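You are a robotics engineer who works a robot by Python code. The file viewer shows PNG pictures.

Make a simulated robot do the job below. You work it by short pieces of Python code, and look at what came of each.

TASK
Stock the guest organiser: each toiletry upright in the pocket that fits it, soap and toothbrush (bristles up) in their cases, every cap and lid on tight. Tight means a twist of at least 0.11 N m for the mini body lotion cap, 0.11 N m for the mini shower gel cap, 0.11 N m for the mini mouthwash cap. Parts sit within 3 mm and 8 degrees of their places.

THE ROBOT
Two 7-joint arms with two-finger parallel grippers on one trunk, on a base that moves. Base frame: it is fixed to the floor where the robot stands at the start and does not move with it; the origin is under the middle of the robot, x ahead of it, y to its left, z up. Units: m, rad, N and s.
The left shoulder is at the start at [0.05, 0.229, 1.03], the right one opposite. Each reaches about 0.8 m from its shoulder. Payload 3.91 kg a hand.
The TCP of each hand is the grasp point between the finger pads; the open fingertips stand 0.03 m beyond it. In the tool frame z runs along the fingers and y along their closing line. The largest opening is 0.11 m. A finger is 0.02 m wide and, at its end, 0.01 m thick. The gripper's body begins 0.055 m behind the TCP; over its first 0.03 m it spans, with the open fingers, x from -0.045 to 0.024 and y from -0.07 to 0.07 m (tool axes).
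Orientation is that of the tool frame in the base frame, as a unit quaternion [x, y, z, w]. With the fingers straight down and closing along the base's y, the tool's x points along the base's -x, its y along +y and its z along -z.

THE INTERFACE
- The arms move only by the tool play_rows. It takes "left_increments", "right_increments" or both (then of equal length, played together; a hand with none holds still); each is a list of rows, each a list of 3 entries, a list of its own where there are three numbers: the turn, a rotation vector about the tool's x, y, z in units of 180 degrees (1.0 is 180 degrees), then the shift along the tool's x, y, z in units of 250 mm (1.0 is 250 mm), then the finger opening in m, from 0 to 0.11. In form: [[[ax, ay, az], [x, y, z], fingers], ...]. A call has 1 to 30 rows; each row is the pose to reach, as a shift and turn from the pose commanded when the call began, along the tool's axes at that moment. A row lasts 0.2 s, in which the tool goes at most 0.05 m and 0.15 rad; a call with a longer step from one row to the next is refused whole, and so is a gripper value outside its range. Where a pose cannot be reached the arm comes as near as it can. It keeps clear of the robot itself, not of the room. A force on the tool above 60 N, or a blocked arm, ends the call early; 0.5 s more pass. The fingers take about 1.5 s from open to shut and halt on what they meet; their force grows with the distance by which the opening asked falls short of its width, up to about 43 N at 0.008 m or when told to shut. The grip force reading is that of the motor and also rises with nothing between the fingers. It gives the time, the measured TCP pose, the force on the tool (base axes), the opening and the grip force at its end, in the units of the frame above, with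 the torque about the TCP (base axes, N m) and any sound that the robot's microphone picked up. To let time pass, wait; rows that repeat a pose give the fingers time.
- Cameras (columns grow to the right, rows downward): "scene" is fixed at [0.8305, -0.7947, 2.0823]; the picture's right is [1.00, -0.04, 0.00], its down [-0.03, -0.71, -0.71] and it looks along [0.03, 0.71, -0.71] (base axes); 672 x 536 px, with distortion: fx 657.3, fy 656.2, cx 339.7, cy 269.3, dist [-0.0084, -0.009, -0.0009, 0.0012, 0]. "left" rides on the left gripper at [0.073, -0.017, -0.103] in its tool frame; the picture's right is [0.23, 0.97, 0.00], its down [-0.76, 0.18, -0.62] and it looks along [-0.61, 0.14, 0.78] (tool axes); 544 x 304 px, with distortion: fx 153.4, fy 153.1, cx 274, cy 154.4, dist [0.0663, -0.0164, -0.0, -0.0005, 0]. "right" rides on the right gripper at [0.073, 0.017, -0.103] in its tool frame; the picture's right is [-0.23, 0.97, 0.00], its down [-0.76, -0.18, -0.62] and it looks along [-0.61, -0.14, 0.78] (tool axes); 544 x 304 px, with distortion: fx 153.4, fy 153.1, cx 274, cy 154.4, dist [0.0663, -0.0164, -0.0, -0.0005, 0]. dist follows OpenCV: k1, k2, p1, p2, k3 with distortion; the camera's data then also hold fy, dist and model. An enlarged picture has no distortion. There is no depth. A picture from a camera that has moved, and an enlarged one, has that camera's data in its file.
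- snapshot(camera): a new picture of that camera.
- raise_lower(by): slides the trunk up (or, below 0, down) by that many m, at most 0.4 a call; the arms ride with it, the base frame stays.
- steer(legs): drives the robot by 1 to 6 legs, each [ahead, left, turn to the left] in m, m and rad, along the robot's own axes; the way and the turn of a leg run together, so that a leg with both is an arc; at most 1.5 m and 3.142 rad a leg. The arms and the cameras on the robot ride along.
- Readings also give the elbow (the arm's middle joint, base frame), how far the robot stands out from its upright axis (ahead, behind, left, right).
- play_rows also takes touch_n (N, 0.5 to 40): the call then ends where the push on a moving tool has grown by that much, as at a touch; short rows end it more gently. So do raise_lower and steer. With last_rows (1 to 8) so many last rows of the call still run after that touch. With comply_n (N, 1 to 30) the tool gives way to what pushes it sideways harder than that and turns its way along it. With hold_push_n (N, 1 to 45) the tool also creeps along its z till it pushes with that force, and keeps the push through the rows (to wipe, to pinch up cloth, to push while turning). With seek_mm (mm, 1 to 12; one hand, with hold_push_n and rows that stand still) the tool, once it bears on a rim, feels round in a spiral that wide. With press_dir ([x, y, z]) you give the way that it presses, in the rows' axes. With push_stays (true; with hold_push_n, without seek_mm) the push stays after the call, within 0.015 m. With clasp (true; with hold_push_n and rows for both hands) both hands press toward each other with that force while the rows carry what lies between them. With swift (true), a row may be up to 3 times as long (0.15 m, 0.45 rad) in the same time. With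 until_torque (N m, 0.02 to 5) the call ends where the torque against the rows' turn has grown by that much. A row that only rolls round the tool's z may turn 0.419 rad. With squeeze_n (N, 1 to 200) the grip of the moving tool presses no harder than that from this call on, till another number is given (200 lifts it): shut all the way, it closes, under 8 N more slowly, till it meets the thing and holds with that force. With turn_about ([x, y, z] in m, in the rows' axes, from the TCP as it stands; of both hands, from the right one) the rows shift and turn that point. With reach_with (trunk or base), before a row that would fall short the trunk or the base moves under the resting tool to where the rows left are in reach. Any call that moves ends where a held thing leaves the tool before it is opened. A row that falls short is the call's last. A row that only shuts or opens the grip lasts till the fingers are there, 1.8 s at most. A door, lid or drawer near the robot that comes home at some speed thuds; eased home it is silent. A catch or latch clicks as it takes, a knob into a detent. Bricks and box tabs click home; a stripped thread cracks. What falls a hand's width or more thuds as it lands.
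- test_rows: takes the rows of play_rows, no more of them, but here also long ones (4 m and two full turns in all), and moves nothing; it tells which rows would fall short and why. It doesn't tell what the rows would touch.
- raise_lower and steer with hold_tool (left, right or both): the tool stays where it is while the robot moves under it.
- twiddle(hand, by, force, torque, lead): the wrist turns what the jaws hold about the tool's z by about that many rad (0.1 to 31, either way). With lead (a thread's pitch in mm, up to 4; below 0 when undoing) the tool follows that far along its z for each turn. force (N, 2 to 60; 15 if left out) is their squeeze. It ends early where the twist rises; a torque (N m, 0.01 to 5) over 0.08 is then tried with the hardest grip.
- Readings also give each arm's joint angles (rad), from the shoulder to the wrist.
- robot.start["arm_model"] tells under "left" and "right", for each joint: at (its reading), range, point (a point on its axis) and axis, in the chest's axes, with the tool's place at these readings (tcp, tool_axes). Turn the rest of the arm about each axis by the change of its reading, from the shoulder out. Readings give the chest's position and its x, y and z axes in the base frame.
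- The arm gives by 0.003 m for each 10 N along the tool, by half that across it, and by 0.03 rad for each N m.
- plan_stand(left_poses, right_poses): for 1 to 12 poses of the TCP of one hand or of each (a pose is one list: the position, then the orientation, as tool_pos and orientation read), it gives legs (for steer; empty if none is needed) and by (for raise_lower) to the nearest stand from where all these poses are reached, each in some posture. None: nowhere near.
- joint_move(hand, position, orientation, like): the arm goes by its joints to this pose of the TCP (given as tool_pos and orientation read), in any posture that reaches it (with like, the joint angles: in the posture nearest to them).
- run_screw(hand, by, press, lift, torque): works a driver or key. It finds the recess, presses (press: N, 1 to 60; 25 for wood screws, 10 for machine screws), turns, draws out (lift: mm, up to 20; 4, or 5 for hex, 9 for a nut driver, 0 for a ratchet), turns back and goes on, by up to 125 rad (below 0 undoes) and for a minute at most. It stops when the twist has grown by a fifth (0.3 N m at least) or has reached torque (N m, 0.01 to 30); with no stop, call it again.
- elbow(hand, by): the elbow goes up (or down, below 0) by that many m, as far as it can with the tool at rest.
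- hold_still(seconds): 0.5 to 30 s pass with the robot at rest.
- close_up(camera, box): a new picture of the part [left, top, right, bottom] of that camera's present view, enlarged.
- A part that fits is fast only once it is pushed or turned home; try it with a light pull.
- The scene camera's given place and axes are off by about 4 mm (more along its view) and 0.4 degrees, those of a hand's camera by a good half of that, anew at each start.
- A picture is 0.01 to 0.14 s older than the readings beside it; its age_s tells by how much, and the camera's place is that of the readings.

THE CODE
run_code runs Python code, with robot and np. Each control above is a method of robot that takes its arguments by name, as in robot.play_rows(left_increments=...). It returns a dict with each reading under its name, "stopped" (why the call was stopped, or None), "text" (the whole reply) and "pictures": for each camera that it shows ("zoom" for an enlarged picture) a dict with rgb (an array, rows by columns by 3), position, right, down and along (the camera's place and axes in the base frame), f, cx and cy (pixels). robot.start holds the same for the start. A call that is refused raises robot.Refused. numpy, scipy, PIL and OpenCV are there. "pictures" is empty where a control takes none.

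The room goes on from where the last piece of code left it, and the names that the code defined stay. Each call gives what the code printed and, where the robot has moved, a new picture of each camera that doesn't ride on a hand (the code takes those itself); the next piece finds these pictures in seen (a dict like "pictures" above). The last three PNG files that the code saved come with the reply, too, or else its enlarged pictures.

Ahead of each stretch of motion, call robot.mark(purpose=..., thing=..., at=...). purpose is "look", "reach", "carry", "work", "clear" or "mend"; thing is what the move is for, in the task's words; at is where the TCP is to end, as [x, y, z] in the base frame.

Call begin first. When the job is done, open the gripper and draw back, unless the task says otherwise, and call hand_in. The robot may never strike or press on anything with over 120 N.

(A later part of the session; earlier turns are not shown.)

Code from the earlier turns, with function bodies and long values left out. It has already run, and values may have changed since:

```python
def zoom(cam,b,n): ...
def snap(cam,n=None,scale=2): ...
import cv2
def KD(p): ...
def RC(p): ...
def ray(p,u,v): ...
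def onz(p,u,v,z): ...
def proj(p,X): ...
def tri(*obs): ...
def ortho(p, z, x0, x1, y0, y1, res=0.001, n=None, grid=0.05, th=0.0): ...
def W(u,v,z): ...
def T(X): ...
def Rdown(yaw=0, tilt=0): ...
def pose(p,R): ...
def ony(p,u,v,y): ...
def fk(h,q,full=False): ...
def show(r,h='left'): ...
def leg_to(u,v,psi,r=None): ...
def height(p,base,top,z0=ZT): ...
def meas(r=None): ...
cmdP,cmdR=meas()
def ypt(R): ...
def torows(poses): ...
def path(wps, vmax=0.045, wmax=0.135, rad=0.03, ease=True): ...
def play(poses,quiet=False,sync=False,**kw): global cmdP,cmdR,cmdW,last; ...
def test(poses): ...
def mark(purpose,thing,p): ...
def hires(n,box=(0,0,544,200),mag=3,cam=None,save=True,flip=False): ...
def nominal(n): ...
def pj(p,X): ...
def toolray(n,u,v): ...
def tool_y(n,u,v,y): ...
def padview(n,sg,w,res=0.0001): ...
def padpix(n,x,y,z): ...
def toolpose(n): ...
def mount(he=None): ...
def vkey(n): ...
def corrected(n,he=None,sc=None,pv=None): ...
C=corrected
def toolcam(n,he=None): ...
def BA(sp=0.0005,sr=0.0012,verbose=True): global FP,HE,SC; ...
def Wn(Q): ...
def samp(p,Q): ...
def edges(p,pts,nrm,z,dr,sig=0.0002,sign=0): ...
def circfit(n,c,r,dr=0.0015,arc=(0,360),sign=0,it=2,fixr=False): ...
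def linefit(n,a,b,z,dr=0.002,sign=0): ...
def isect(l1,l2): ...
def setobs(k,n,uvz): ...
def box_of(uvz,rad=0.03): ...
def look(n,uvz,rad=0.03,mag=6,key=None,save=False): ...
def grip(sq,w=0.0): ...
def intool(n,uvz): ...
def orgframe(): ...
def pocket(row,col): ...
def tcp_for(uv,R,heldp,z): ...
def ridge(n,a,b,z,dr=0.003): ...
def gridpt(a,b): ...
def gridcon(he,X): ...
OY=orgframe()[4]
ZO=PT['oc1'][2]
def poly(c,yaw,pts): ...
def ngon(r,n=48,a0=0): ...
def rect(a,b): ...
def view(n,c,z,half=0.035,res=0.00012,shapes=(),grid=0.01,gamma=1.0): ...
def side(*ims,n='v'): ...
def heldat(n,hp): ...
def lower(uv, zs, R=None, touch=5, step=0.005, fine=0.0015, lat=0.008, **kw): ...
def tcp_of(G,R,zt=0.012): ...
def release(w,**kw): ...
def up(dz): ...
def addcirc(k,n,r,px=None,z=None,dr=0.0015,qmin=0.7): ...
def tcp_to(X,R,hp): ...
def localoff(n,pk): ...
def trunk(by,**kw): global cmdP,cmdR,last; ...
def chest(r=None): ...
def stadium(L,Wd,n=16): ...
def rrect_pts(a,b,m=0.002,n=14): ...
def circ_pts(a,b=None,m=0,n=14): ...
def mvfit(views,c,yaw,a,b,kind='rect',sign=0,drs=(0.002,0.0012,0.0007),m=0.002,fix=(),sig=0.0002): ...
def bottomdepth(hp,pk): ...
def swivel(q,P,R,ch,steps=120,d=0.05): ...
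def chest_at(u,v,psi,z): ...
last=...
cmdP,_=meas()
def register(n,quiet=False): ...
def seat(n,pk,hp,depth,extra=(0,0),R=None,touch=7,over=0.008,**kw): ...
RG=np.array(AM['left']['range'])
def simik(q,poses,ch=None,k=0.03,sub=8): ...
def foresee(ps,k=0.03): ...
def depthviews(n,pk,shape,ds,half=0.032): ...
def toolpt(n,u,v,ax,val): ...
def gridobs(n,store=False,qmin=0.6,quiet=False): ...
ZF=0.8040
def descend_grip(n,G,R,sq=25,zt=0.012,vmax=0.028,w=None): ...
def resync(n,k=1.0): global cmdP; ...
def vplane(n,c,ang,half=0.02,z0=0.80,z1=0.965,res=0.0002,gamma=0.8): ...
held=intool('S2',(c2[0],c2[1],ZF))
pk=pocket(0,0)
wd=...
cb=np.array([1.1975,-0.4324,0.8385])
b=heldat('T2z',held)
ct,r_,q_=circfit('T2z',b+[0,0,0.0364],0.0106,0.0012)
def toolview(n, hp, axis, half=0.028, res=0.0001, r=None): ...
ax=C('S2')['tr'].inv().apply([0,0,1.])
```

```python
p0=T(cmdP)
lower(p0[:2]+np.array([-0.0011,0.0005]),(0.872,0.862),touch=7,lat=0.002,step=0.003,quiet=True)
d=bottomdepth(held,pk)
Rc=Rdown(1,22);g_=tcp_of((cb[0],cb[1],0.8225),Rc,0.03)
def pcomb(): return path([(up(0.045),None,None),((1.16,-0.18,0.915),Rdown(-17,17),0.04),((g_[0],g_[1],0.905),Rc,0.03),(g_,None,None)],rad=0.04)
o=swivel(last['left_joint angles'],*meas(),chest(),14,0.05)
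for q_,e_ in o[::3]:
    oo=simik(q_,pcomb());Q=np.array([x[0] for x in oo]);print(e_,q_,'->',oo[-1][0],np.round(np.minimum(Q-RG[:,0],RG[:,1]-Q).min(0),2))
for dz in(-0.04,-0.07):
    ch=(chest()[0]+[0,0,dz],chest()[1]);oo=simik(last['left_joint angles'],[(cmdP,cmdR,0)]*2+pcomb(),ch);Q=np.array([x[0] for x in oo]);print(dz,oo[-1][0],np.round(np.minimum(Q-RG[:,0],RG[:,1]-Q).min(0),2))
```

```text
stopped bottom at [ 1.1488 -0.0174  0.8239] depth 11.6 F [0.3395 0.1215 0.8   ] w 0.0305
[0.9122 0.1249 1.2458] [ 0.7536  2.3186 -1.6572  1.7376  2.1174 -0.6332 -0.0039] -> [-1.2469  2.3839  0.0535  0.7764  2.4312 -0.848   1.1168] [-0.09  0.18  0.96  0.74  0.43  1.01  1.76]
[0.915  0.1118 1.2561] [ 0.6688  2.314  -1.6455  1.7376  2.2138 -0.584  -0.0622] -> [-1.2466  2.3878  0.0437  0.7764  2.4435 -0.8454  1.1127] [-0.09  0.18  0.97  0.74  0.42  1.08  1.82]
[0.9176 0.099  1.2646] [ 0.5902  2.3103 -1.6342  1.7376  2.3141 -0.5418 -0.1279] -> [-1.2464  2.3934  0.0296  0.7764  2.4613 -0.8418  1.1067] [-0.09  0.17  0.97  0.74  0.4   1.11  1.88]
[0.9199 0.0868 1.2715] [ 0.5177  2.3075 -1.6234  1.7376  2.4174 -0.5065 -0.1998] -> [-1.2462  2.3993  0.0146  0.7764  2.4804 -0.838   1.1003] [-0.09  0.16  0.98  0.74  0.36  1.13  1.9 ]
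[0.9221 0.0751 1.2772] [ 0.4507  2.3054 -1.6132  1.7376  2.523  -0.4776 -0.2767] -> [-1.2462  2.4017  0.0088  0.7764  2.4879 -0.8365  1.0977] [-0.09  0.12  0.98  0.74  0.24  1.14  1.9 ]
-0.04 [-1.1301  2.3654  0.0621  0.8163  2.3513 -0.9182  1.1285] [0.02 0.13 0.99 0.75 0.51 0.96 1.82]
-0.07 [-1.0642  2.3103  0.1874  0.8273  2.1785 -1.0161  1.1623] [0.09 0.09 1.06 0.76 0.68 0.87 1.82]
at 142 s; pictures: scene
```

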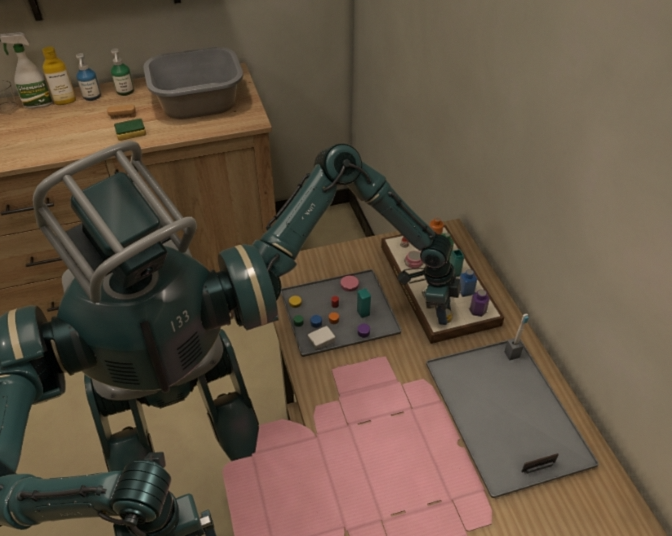

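```python
mark('clear','yellow jar',up(0.045))
release(0.041,quiet=True)
G=(cb[0]+0.002,cb[1],0.8245);ZT_=0.03;hv=tcp_of((G[0],G[1],0.853),Rc,ZT_)
ps=path([(up(0.055),None,None),((1.16,-0.18,0.94),Rdown(-17,17),0.035),((hv[0],hv[1],hv[2]+0.07),Rc,0.024)],rad=0.04)
if foresee(ps)>1.0:
    mark('reach','comb',tcp_of(G,Rc,ZT_))
    play(ps)
    hires('U0',(100,0,444,210),3,save=False)
    trunk(-0.07)
    hires('U1',(0,0,544,210),3)
    look('U1z',(cb[0],cb[1],0.825),0.05,key='U1',save=True)
    side(*[view(n,cb,0.8375,half=(0.05,0.02),res=0.00013,shapes=[poly(cb,1,rect(.077,.004))],gamma=0.6) for n in('U0','U1z','Q1')])
```

```text
lowest elbow [ 0.9472 -0.1961  1.1975] end q [-1.0155  2.2927  0.2452  0.8079  2.1139 -1.0978  1.1476] end elbow [ 0.9472 -0.1961  1.1975] margins [0.14 0.17 0.96 0.74 0.72 0.91 1.82] miss 0.0 mm | 12 every row is in reach
t 145.2 stopped: None | uvz [ 1.1883 -0.4328  0.9489] w 0.0246 gf 0.0 F [ 0.7762 -0.1935 -0.3   ] Tq [ 0.0218  0.0049 -0.02  ]
   q [-1.023, 2.337, 0.14, 0.792, 2.236, -1.065, 1.114] elbow [ 0.9409 -0.2045  1.2043] chest [ 0.4596 -0.0271  1.1044]
   ypt [ 0.9546 21.916   0.5003] err mm [ 0.0228 -0.2332 -1.9155] deg [ 0.4988  0.0933 -0.045 ] ["left joints allow a turn about the tool's z of: [4.189, -2.094]"]
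U0 (613, 995, 3) 9
t 146.7 stopped: None | uvz [ 1.1892 -0.4324  0.8784] w 0.0246 gf 0.2 F [-0.0726 -0.2911 -0.2   ] Tq [0.   0.   0.03]
   q [-1.021, 2.34, 0.129, 0.794, 2.246, -1.059, 1.11] elbow [ 0.9405 -0.205   1.1297] chest [ 0.4593 -0.0257  1.036 ]
U1 (641, 1668, 3) 12
U1z (600, 745, 3) 6
at 147 s; pictures: scene, U1.png, U1z.png, v.png
```

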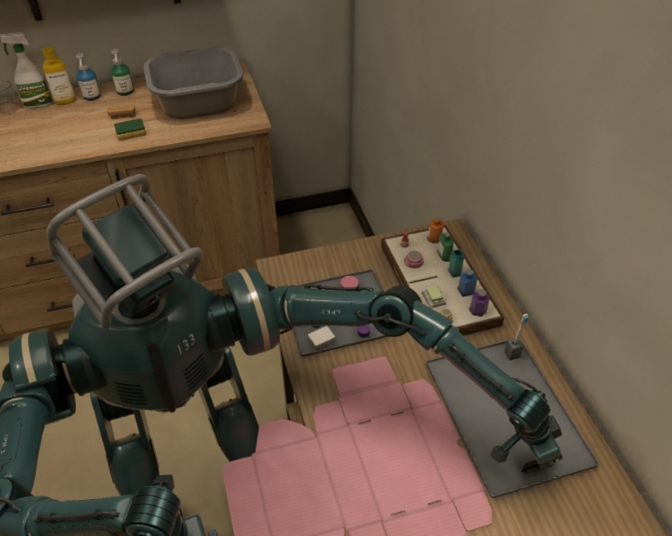

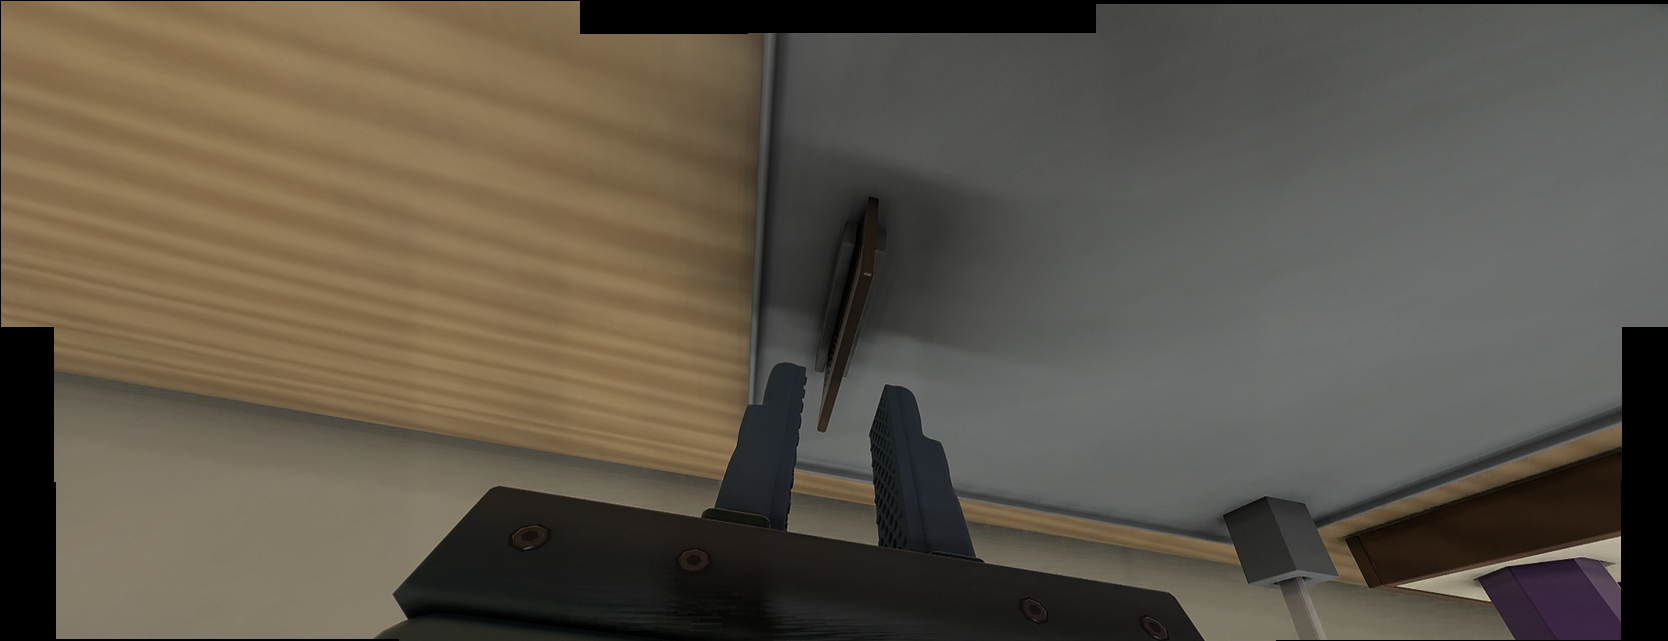

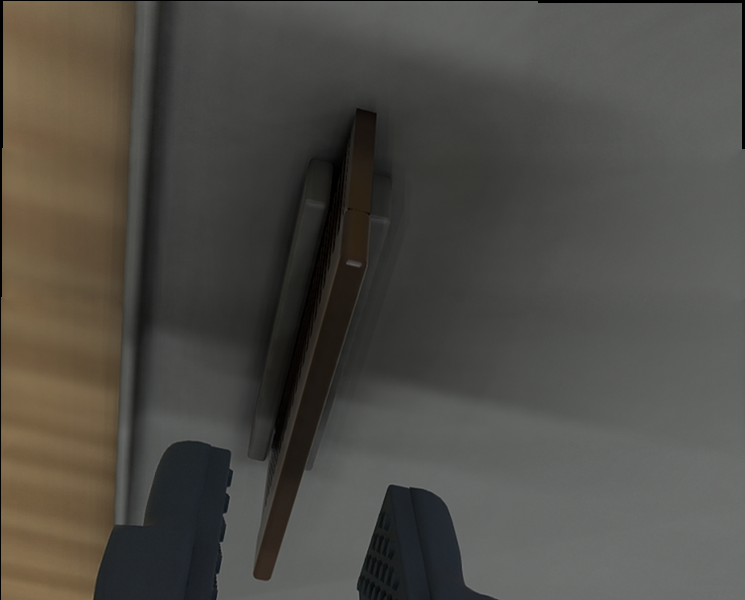

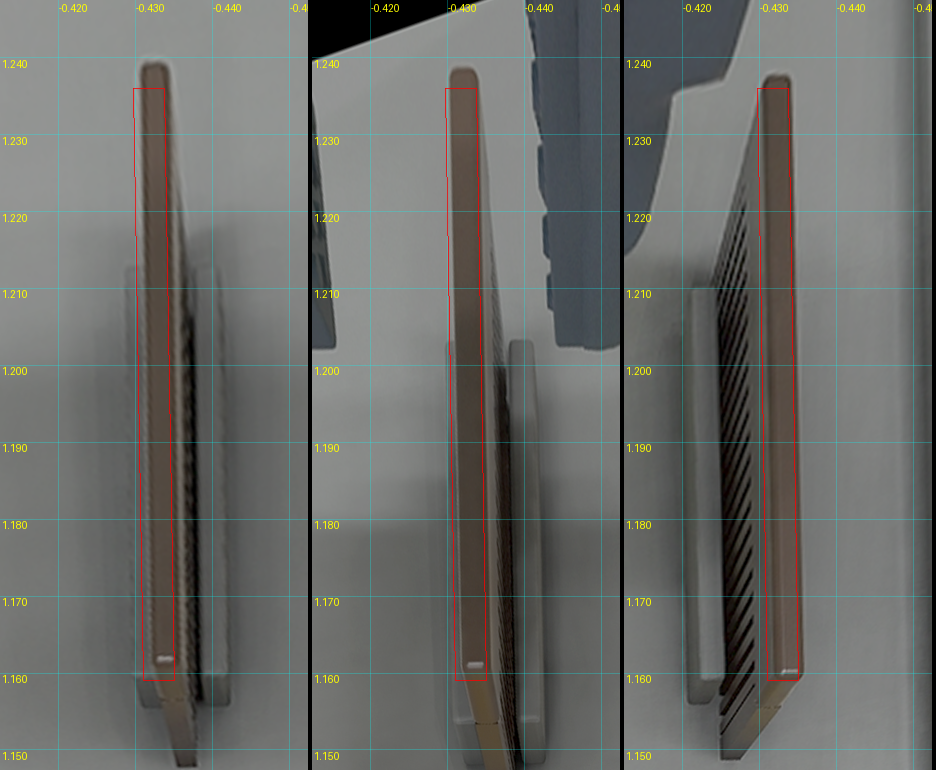

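```python
c=np.array([1.1986,-0.4329,0.8385]);Rc=Rdown(1.25,22)
ps=path([(tcp_of((c[0]+0.002,c[1],0.8245),Rc,0.03),Rc,0.018)],vmax=0.02);print(test(ps))
descend_grip('U1z',(c[0]+0.002,c[1],0.8245),Rc,sq=20,zt=0.03,w=0.018,vmax=0.02)
look('U2',(c[0],c[1],0.825),0.05,save=False)
held=intool('U2',(c[0],c[1],ZF));print(held*1000,T(C('U2')['tp']));held[1]=0
side(view('U2',c,0.8385,half=(0.05,0.02),res=0.00013,shapes=[poly(c,1.25,rect(.077,.004))],gamma=0.6),view('U2',c,ZF,half=(0.05,0.02),res=0.00013,shapes=[poly(c,1.25,rect(.077,.004))],gamma=0.6),n='v2')
pk=pocket(0,2);Rp=Rdown(OY,22);tg=tcp_to(pk+[0,0.001,0.012],Rp,held);print(tg)
if 0.001<last['left_width']<0.006:
    mark('carry','comb',(tg[0],tg[1],tg[2]-0.026))
    trunk(0.07)
    ps=path([((1.145,-0.10,0.935),Rp,None),((tg[0],tg[1]-0.01,0.93),Rp,None),(tg,None,None)],rad=0.03)
    if foresee(ps)>1.0:
        play(ps)
        hires('V1',(0,0,544,210),3)
        look('V1z',pk,0.05,key='V1');register('V1')
        b=heldat('V1z',held);yw=ypt(C('V1z')['tr']);print(pk,b,yw)
        side(view('V1z',pk,ZO,half=(0.05,0.02),res=0.00013,shapes=[poly(pk,OY,rect(.079,.0057))],gamma=0.7),view('V1z',b,b[2],half=(0.05,0.02),res=0.00013,shapes=[poly(b,yw[0],rect(.077,.004))],gamma=0.7),view('V1z',b,b[2]+0.0345,half=(0.05,0.02),res=0.00013,shapes=[poly(b,yw[0],rect(.077,.004))],gamma=0.7))
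```

```text
every row is in reach
resync [0.2013 0.6343 0.2749]
t 149.5 stopped: None | uvz [ 1.1884 -0.4324  0.8517] w 0.0031 gf 22.0 F [-0.4126  0.412   0.1   ] Tq [ 0.0024 -0.0315 -0.01  ]
   q [-1.084, 2.334, 0.15, 0.792, 2.248, -1.012, 1.133] elbow [ 0.9411 -0.2107  1.118 ] chest [ 0.4594 -0.0258  1.036 ]
   ypt [ 1.3478 21.9933  0.0617] err mm [-0.9814  0.7039 -0.6155] deg [0.0616 0.0081 0.0978] ["left joints allow a turn about the tool's z of: [4.189, -2.094]"]
U2 (564, 819, 3) 6
[ 8.9873 -1.2727 48.6372] [ 1.1887 -0.4319  0.8525]
(np.float64(1.1364586692175125), np.float64(0.1232951184305277), np.float64(0.8960392271832134))
t 150.9 stopped: None | uvz [ 1.1889 -0.432   0.9213] w 0.0031 gf 21.9 F [ 0.3879  0.3155 -0.1   ] Tq [ 0.0218  0.0049 -0.01  ]
   q [-1.079, 2.335, 0.138, 0.799, 2.255, -1.007, 1.134] elbow [ 0.9409 -0.2085  1.1899] chest [ 0.4597 -0.0261  1.1053]
lowest elbow [ 0.9484 -0.1862  1.21  ] end q [ 0.543   2.4971 -1.9277  1.8127  2.5447 -0.2481  0.0874] end elbow [0.8744 0.113  1.3042] margins [ 0.21 -0.03  0.64  0.57  0.32  1.05  1.63] miss 0.1 mm | 15 every row is in reach
t 154.5 stopped: None | uvz [1.1342 0.1207 0.8979] w 0.0031 gf 22.2 F [-0.7518 -0.1217 -1.2   ] Tq [-0.0219  0.0364 -0.01  ]
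   q [0.541, 2.505, -1.922, 1.826, 2.508, -0.243, 0.124] elbow [0.8721 0.1124 1.3048] chest [ 0.4596 -0.0259  1.1052]
   ypt [ 1.4593 21.9905  0.0401] err mm [-2.2684 -2.5953  1.8608] deg [ 0.0398  0.0106 -0.0318] ["left joints allow a turn about the tool's z of: [3.491, -3.142]"]
V1 (641, 1668, 3) 12
V1z (583, 694, 3) 6
reg V1 9 [-0.4992  0.0432  0.5442] [ 0.006  -0.0347  0.0541] rms px 0.30
[1.1463 0.1226 0.8356] [1.1444 0.1211 0.8491] [ 1.4844 22.1169  0.0806]
at 155 s; pictures: scene, v2.png, V1.png, v.png
```

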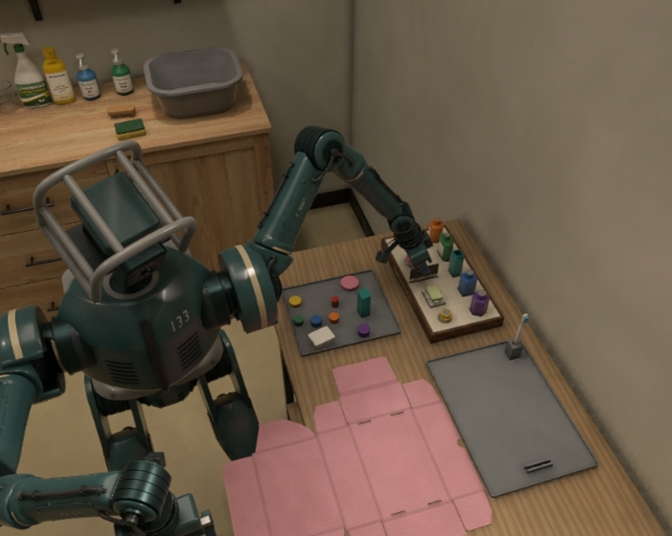

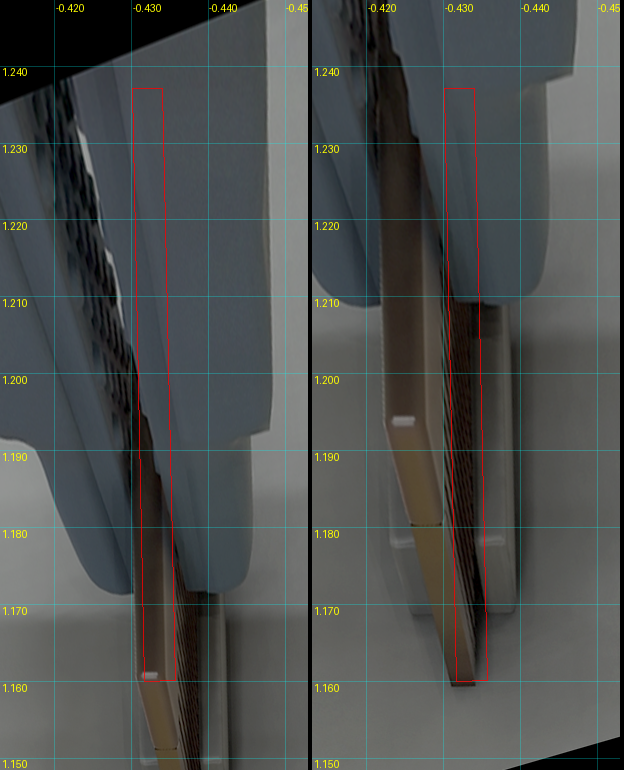

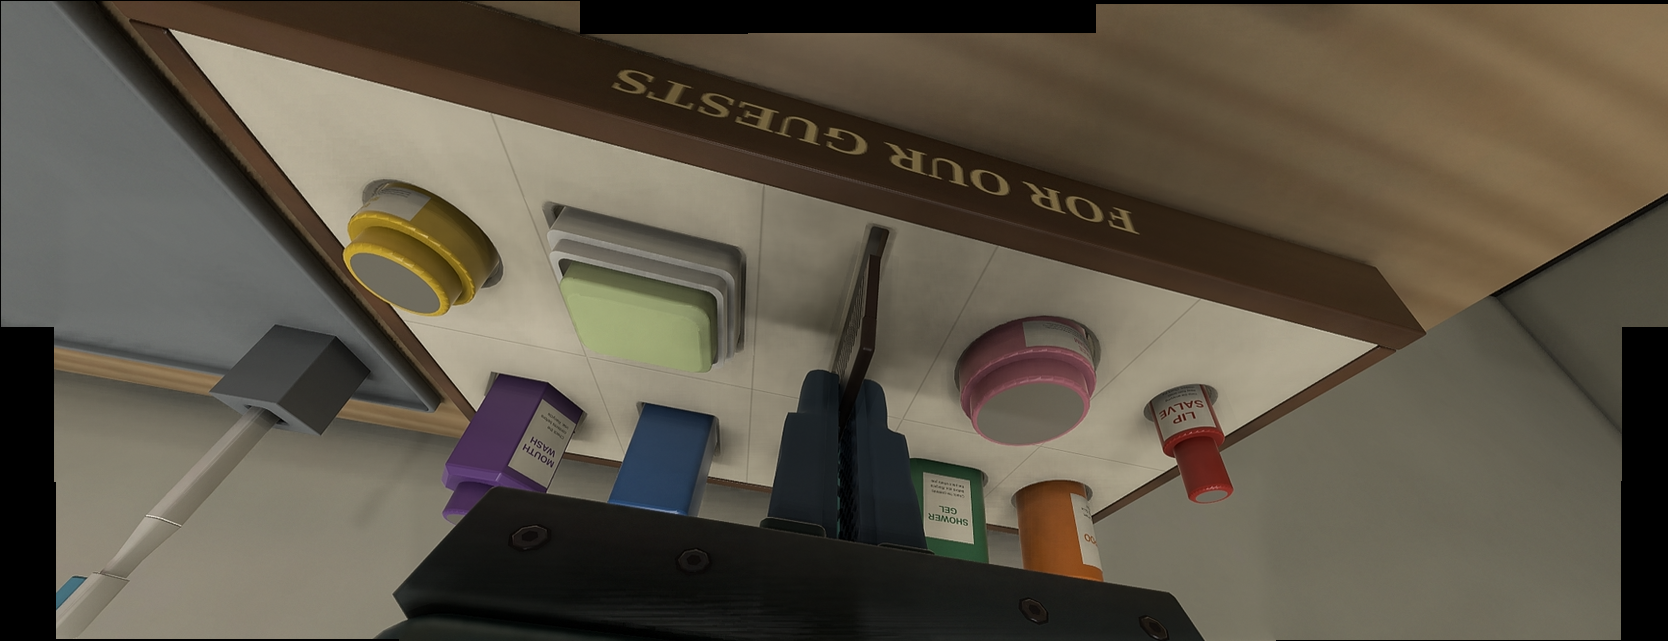

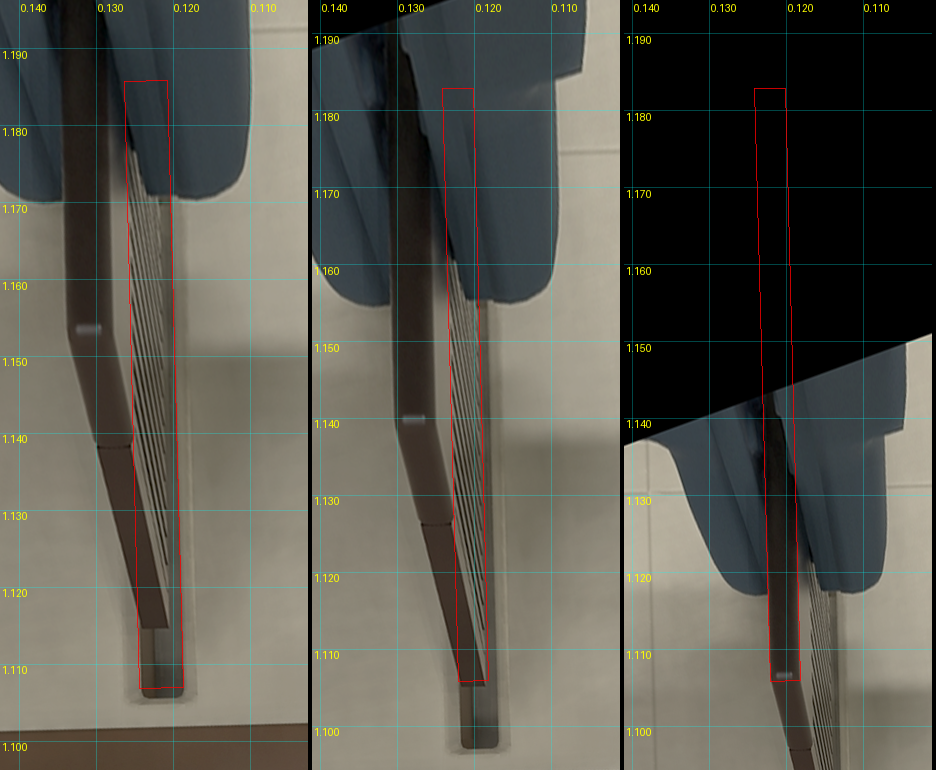

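```python
d=seat('V1',pk,held,0.0135,extra=(-0.0002,0),over=0.005,touch=6)
br=np.array([1.2765,-0.1495]);Rb=Rdown(OY-90,0)
if d>0.011:
    mark('clear','comb',up(0.04))
    release(0.016,quiet=True)
    ps=path([(up(0.055),None,None),((1.17,-0.02,0.99),Rdown(-42,12),0.03),((br[0],br[1],1.01),Rb,0.036),((br[0],br[1],0.995),None,None)],rad=0.04)
    if foresee(ps+[(W(br[0],br[1],z),Rb,0.03) for z in(0.96,0.924)])>1.0:
        mark('reach','toothbrush',(br[0],br[1],0.924))
        play(ps)
        hires('W1',(0,0,544,210),3)
        look('W1z',(br[0],br[1],0.9),0.04,key='W1',save=True)
```

```text
reg V1 9 [-0.497   0.0488  0.5438] [ 0.0037 -0.0349  0.051 ] rms px 0.30
off [-0.0835 -0.0235] corr [1.6552 1.3935] gap 13.535443936185331 expect z 0.8705188731137125
elbow [0.8917 0.1127 1.287 ]
NO TOUCH bottom at [1.1474 0.1235 0.8198] depth 15.8 F [ 0.705  -2.5462  3.9   ] w 0.0031
lowest elbow [ 1.0003 -0.0388  1.157 ] end q [-0.3736  1.7918 -0.267   0.6293  2.2253 -1.3865 -1.1102] end elbow [ 1.0003 -0.0388  1.157 ] margins [0.78 0.02 0.63 0.52 0.1  0.46 1.86] miss 0.0 mm | 17 every row is in reach
t 161.5 stopped: None | uvz [ 1.2776 -0.1453  0.9956] w 0.0358 gf 0.0 F [-0.1212 -0.0728 -0.2   ] Tq [ 0.0097 -0.0024  0.02  ]
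   q [-0.311, 1.854, -0.187, 0.541, 2.138, -1.559, -1.133] elbow [ 0.99   -0.0421  1.1795] chest [ 0.4601 -0.0254  1.1057]
   ypt [-88.4733  -0.1606   0.0219] err mm [1.1001 4.2047 0.6   ] deg [ 0.1611 -0.0177  0.0356] ["left joints allow a turn about the tool's z of: [1.92, -4.189]"]
W1 (641, 1668, 3) 12
W1z (436, 539, 3) 2
at 161 s; pictures: scene, W1.png, W1z.png
```

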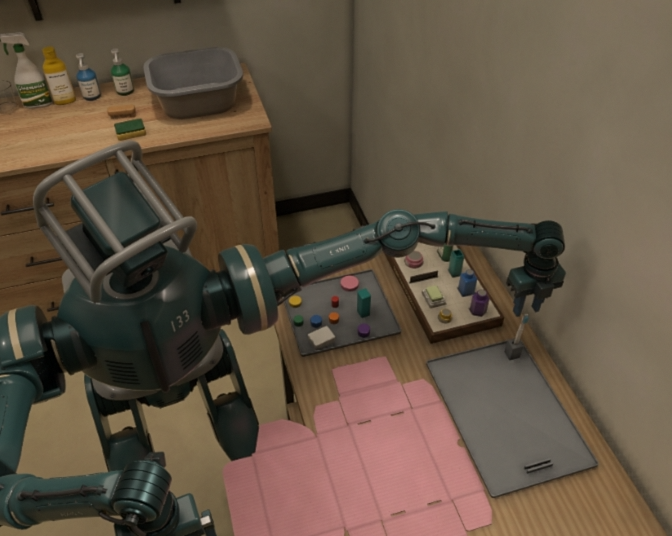

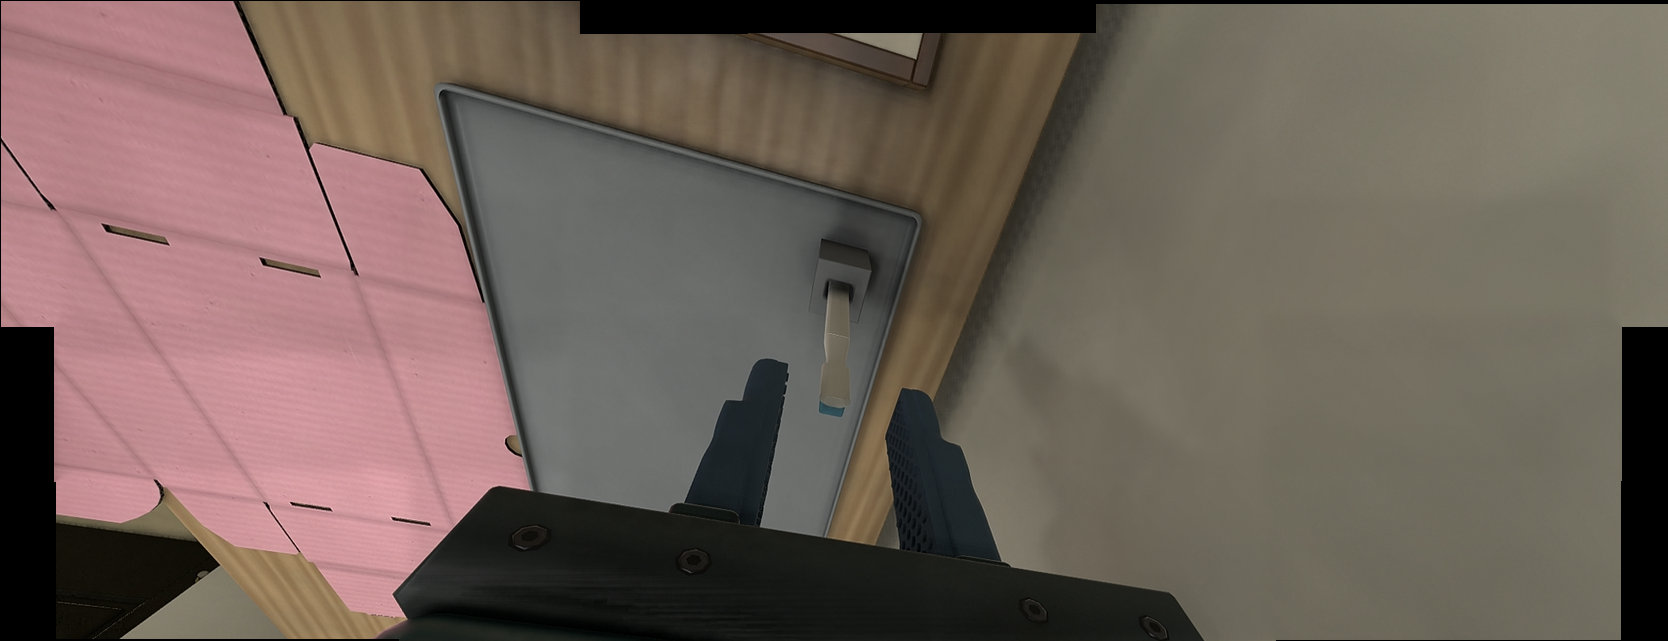

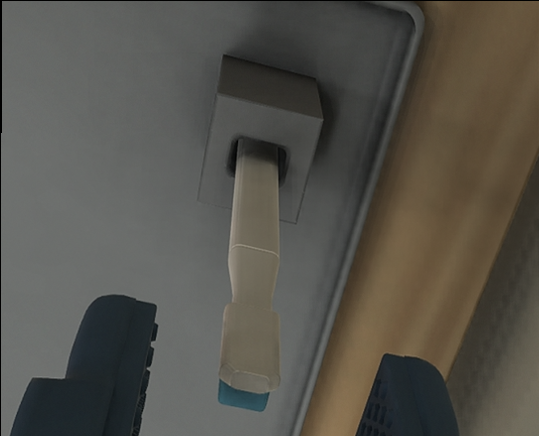

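```python
print(T(C('W1z')['position']),T(C('C1')['position']),T(C('K1')['position']),T(C('V1')['position']))
side(vplane('W1z',br,0),vplane('C1',br,90),vplane('K1',br,90),vplane('V1',br,0),vplane('Q1',br,0),vplane('I1',br,0))
side(view('W1z',br,0.848,half=0.02,res=0.0001,gamma=0.7),view('W1z',br,0.908,half=0.02,res=0.0001,gamma=0.7),view('W1z',br,0.956,half=0.02,res=0.0001,gamma=0.7),n='v2')
```

```text
[ 1.2596 -0.0723  1.1011] [ 1.1025 -0.1775  1.0041] [ 1.1622 -0.2238  0.9696] [1.0262 0.102  0.9671]
at 161 s; pictures: v.png, v2.png
```

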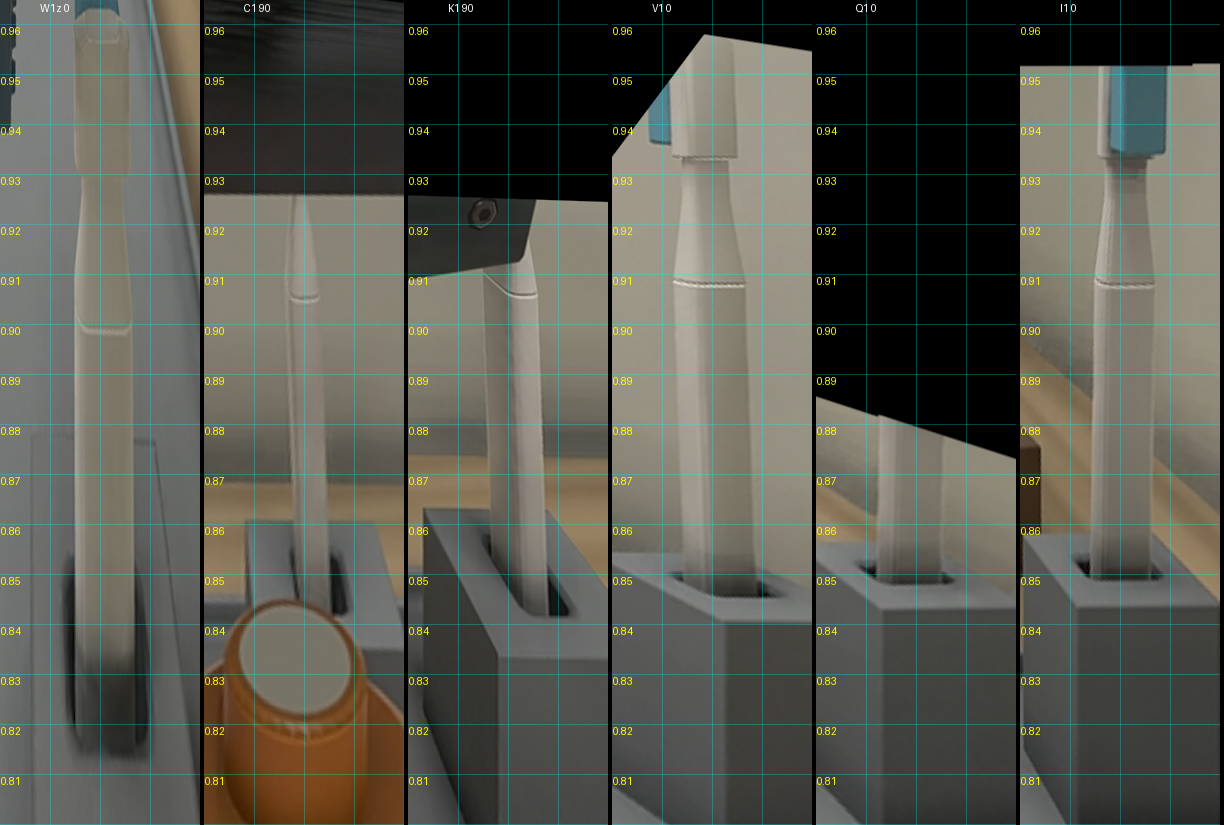

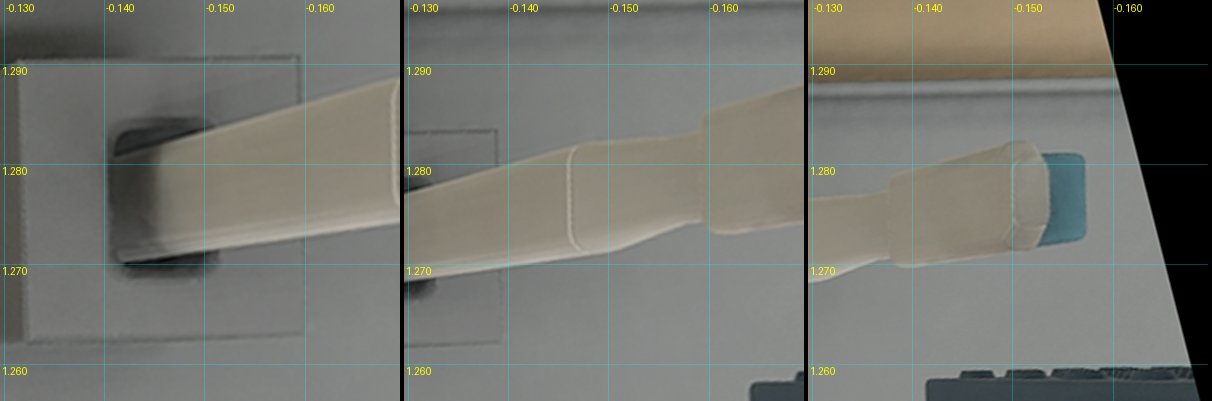

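```python
Rb=Rdown(-89,-1.5);G=(1.277,-0.1494,0.903)
print(resync('W1z',0.8))
g_=tcp_of(G,Rb,0.03)
play(path([((g_[0],g_[1]-0.001,0.975),Rb,0.03),(g_,None,0.026)],vmax=0.028),quiet=True)
grip(15)
look('W2',(br[0],br[1],0.89),0.04,save=True)
held=intool('W2',(1.277,-0.1468,0.805));print(held*1000)
tc=pocket(1,2);tc[2]=0.9075;Rp=Rdown(OY-90,0);tg=tcp_to(tc+[0,0.001,0.013],Rp,np.array([held[0],0,held[2]]));print(tg)
p0=T(cmdP)
ps=path([((p0[0],p0[1]-0.002,p0[2]+0.075),None,None),((1.25,-0.09,1.065),Rp,None),((tg[0],tg[1],1.068),Rp,None),(tg,None,None)],rad=0.018,vmax=0.04)
if foresee(ps)>1.0 and 0.008<last['left_width']<0.013:
    mark('carry','toothbrush',(tg[0],tg[1],0.943))
    play(ps)
    hires('X1',(0,0,544,210),3)
    look('X1z',tc,0.035,key='X1',save=True);register('X1')
    b=heldat('X1z',held);yw=ypt(C('X1z')['tr']);print(tc,b,yw)
    side(view('X1z',tc,tc[2],half=0.022,res=0.0001,shapes=[poly(tc,OY,rect(.017,.022))],gamma=0.6),view('X1z',b,b[2],half=0.022,res=0.0001,shapes=[poly(b,OY,rect(.011,.006))],gamma=0.6))
```

```text
[1.0652 3.5176 0.5337]
t 164.5 stopped: None | uvz [ 1.2783 -0.1501  0.9346] w 0.0107 gf 20.2 F [1.1399 0.025  0.9   ] Tq [0.0218 0.0049 0.04  ]
   q [-0.414, 1.777, -0.129, 0.6, 2.112, -1.442, -1.103] elbow [ 1.     -0.0377  1.1508] chest [ 0.4601 -0.0254  1.1057]
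   ypt [-88.8876  -1.2851   0.1705] err mm [1.2442 0.0881 1.6103] deg [-0.2117 -0.1744  0.1121] ["left joints allow a turn about the tool's z of: [1.92, -4.189]"]
W2 (520, 545, 3) 4
[ -0.4779  -1.1244 128.4486]
(np.float64(1.2360920104593422), np.float64(0.1263934531984244), np.float64(1.048948604323855))
lowest elbow [ 0.9995 -0.0418  1.1617] end q [ 0.9895  2.1762 -1.2643  0.7404  1.9224 -1.6814 -1.4837] end elbow [0.9381 0.1259 1.199 ] margins [0.76 0.39 1.3  0.5  0.74 0.3  1.5 ] miss 0.0 mm | 12 every row is in reach
t 167.4 stopped: None | uvz [1.2355 0.1256 1.0478] w 0.0106 gf 20.3 F [ 0.2674 -0.9942  0.5   ] Tq [-0.0024 -0.0097 -0.05  ]
   q [0.867, 2.199, -1.356, 0.75, 2.108, -1.607, -1.51] elbow [0.9352 0.1188 1.2176] chest [ 0.4596 -0.0263  1.105 ]
   ypt [-88.5646  -0.0476   0.2517] err mm [-0.5978 -0.7546 -1.1486] deg [ 0.054  -0.2504 -0.0556] ["left joints allow a turn about the tool's z of: [1.396, -4.712]"]
X1 (641, 1668, 3) 12
X1z (347, 538, 3) 2
reg X1 9 [ 0.0322 -0.9553  0.8279] [-0.0064  0.0058  0.0457] rms px 0.13
[1.2361 0.1249 0.9075] [1.2353 0.1245 0.9193] [-88.3953  -0.1373   0.2793]
at 167 s; pictures: scene, X1.png, X1z.png, v.png
```

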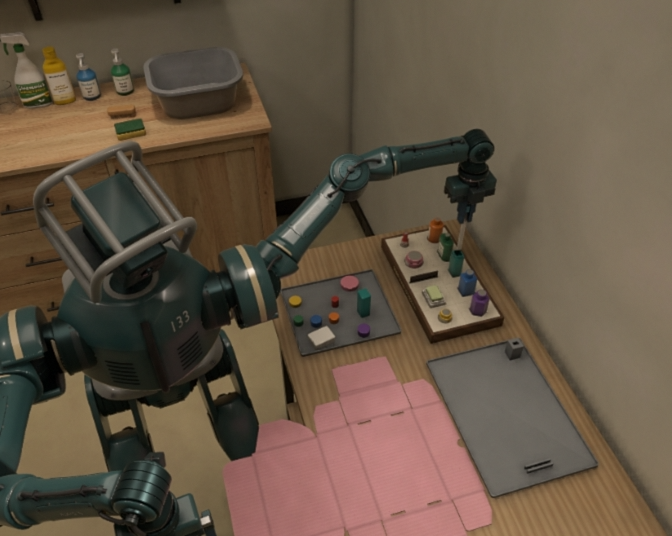

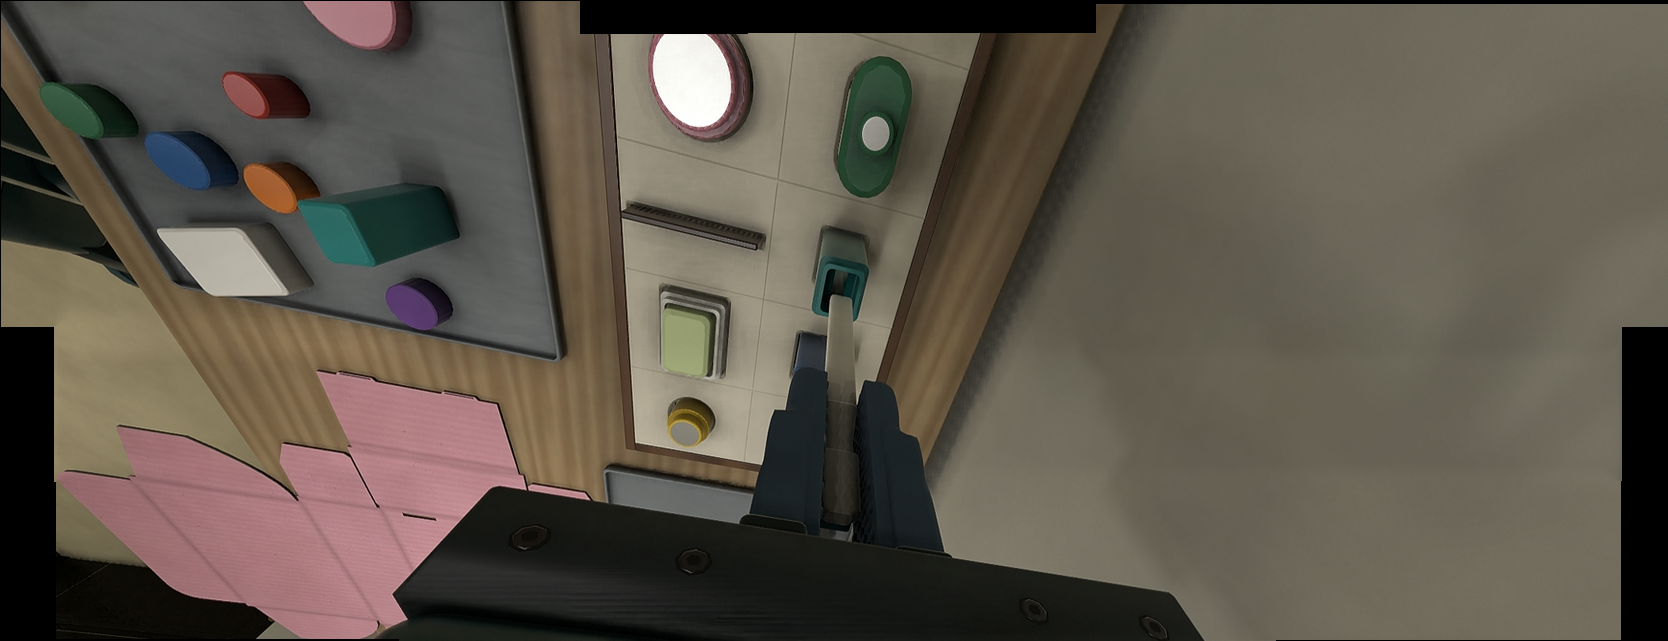

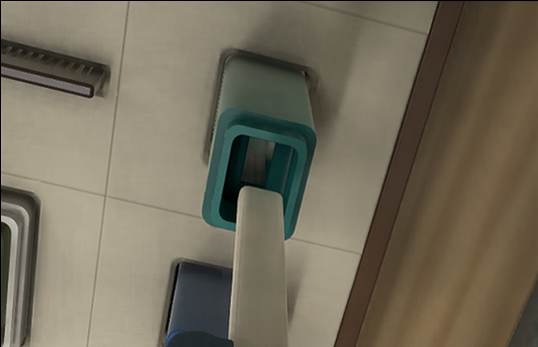

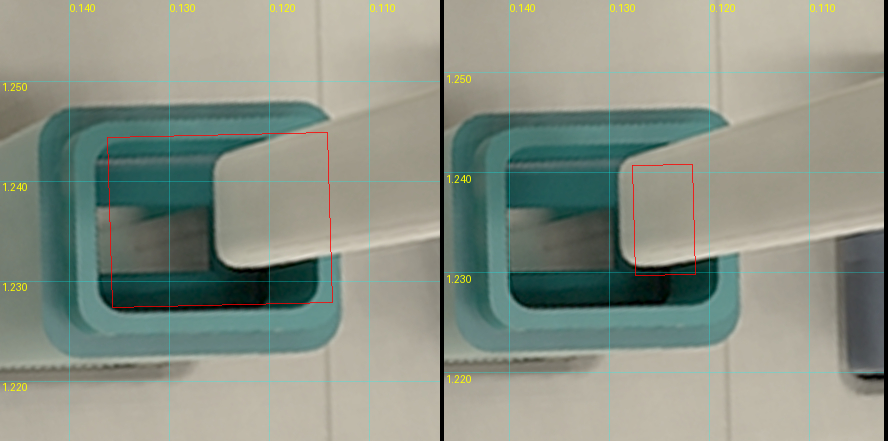

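```python
tlc=np.array([1.1373,-0.3138,0.9000])
def bright(im,g=0.45): return (255*(im/255.)**g).astype('u1')
def crop(n,c,half=0.02,size=520,g=0.45):
    p=C(n);uv=pj(p,Wn(np.array([[c[0]+a,c[1]+b,c[2]] for a in(-half,half) for b in(-half,half)])));m=(uv.min(0)+uv.max(0))/2;h=(uv.max(0)-uv.min(0)).max()/2
    k=size/(2*h);M=np.array([[k,0,-k*(m[0]-h)],[0,k,-k*(m[1]-h)]]);return bright(cv2.warpAffine(p['rgb'],M,(size,size),flags=cv2.INTER_CUBIC),g)
side(crop('E1teal',tlc,0.015),crop('G1z',tlc,0.015),crop('X1z',tc,0.017))
side(*[view('E1teal',tlc,0.9-d,half=0.022,res=0.00011,shapes=[poly(tlc,17.2,rect(.022,.017)),poly(tlc,17.2,rect(.013,.008))],gamma=0.45,grid=0) for d in(0.02,0.03,0.04,0.05)],n='v2')
side(*[view('X1z',tc,tc[2]-d,half=0.022,res=0.00011,shapes=[poly(tc+[-0.0004,0.001,0],OY+90,rect(.022,.017)),poly(tc+[-0.0004,0.001,0],OY+90,rect(.013,.008))],gamma=0.6,grid=0) for d in(0.02,0.03,0.04,0.05)],n='v3')
```

```text
at 167 s; pictures: v.png, v2.png, v3.png
```

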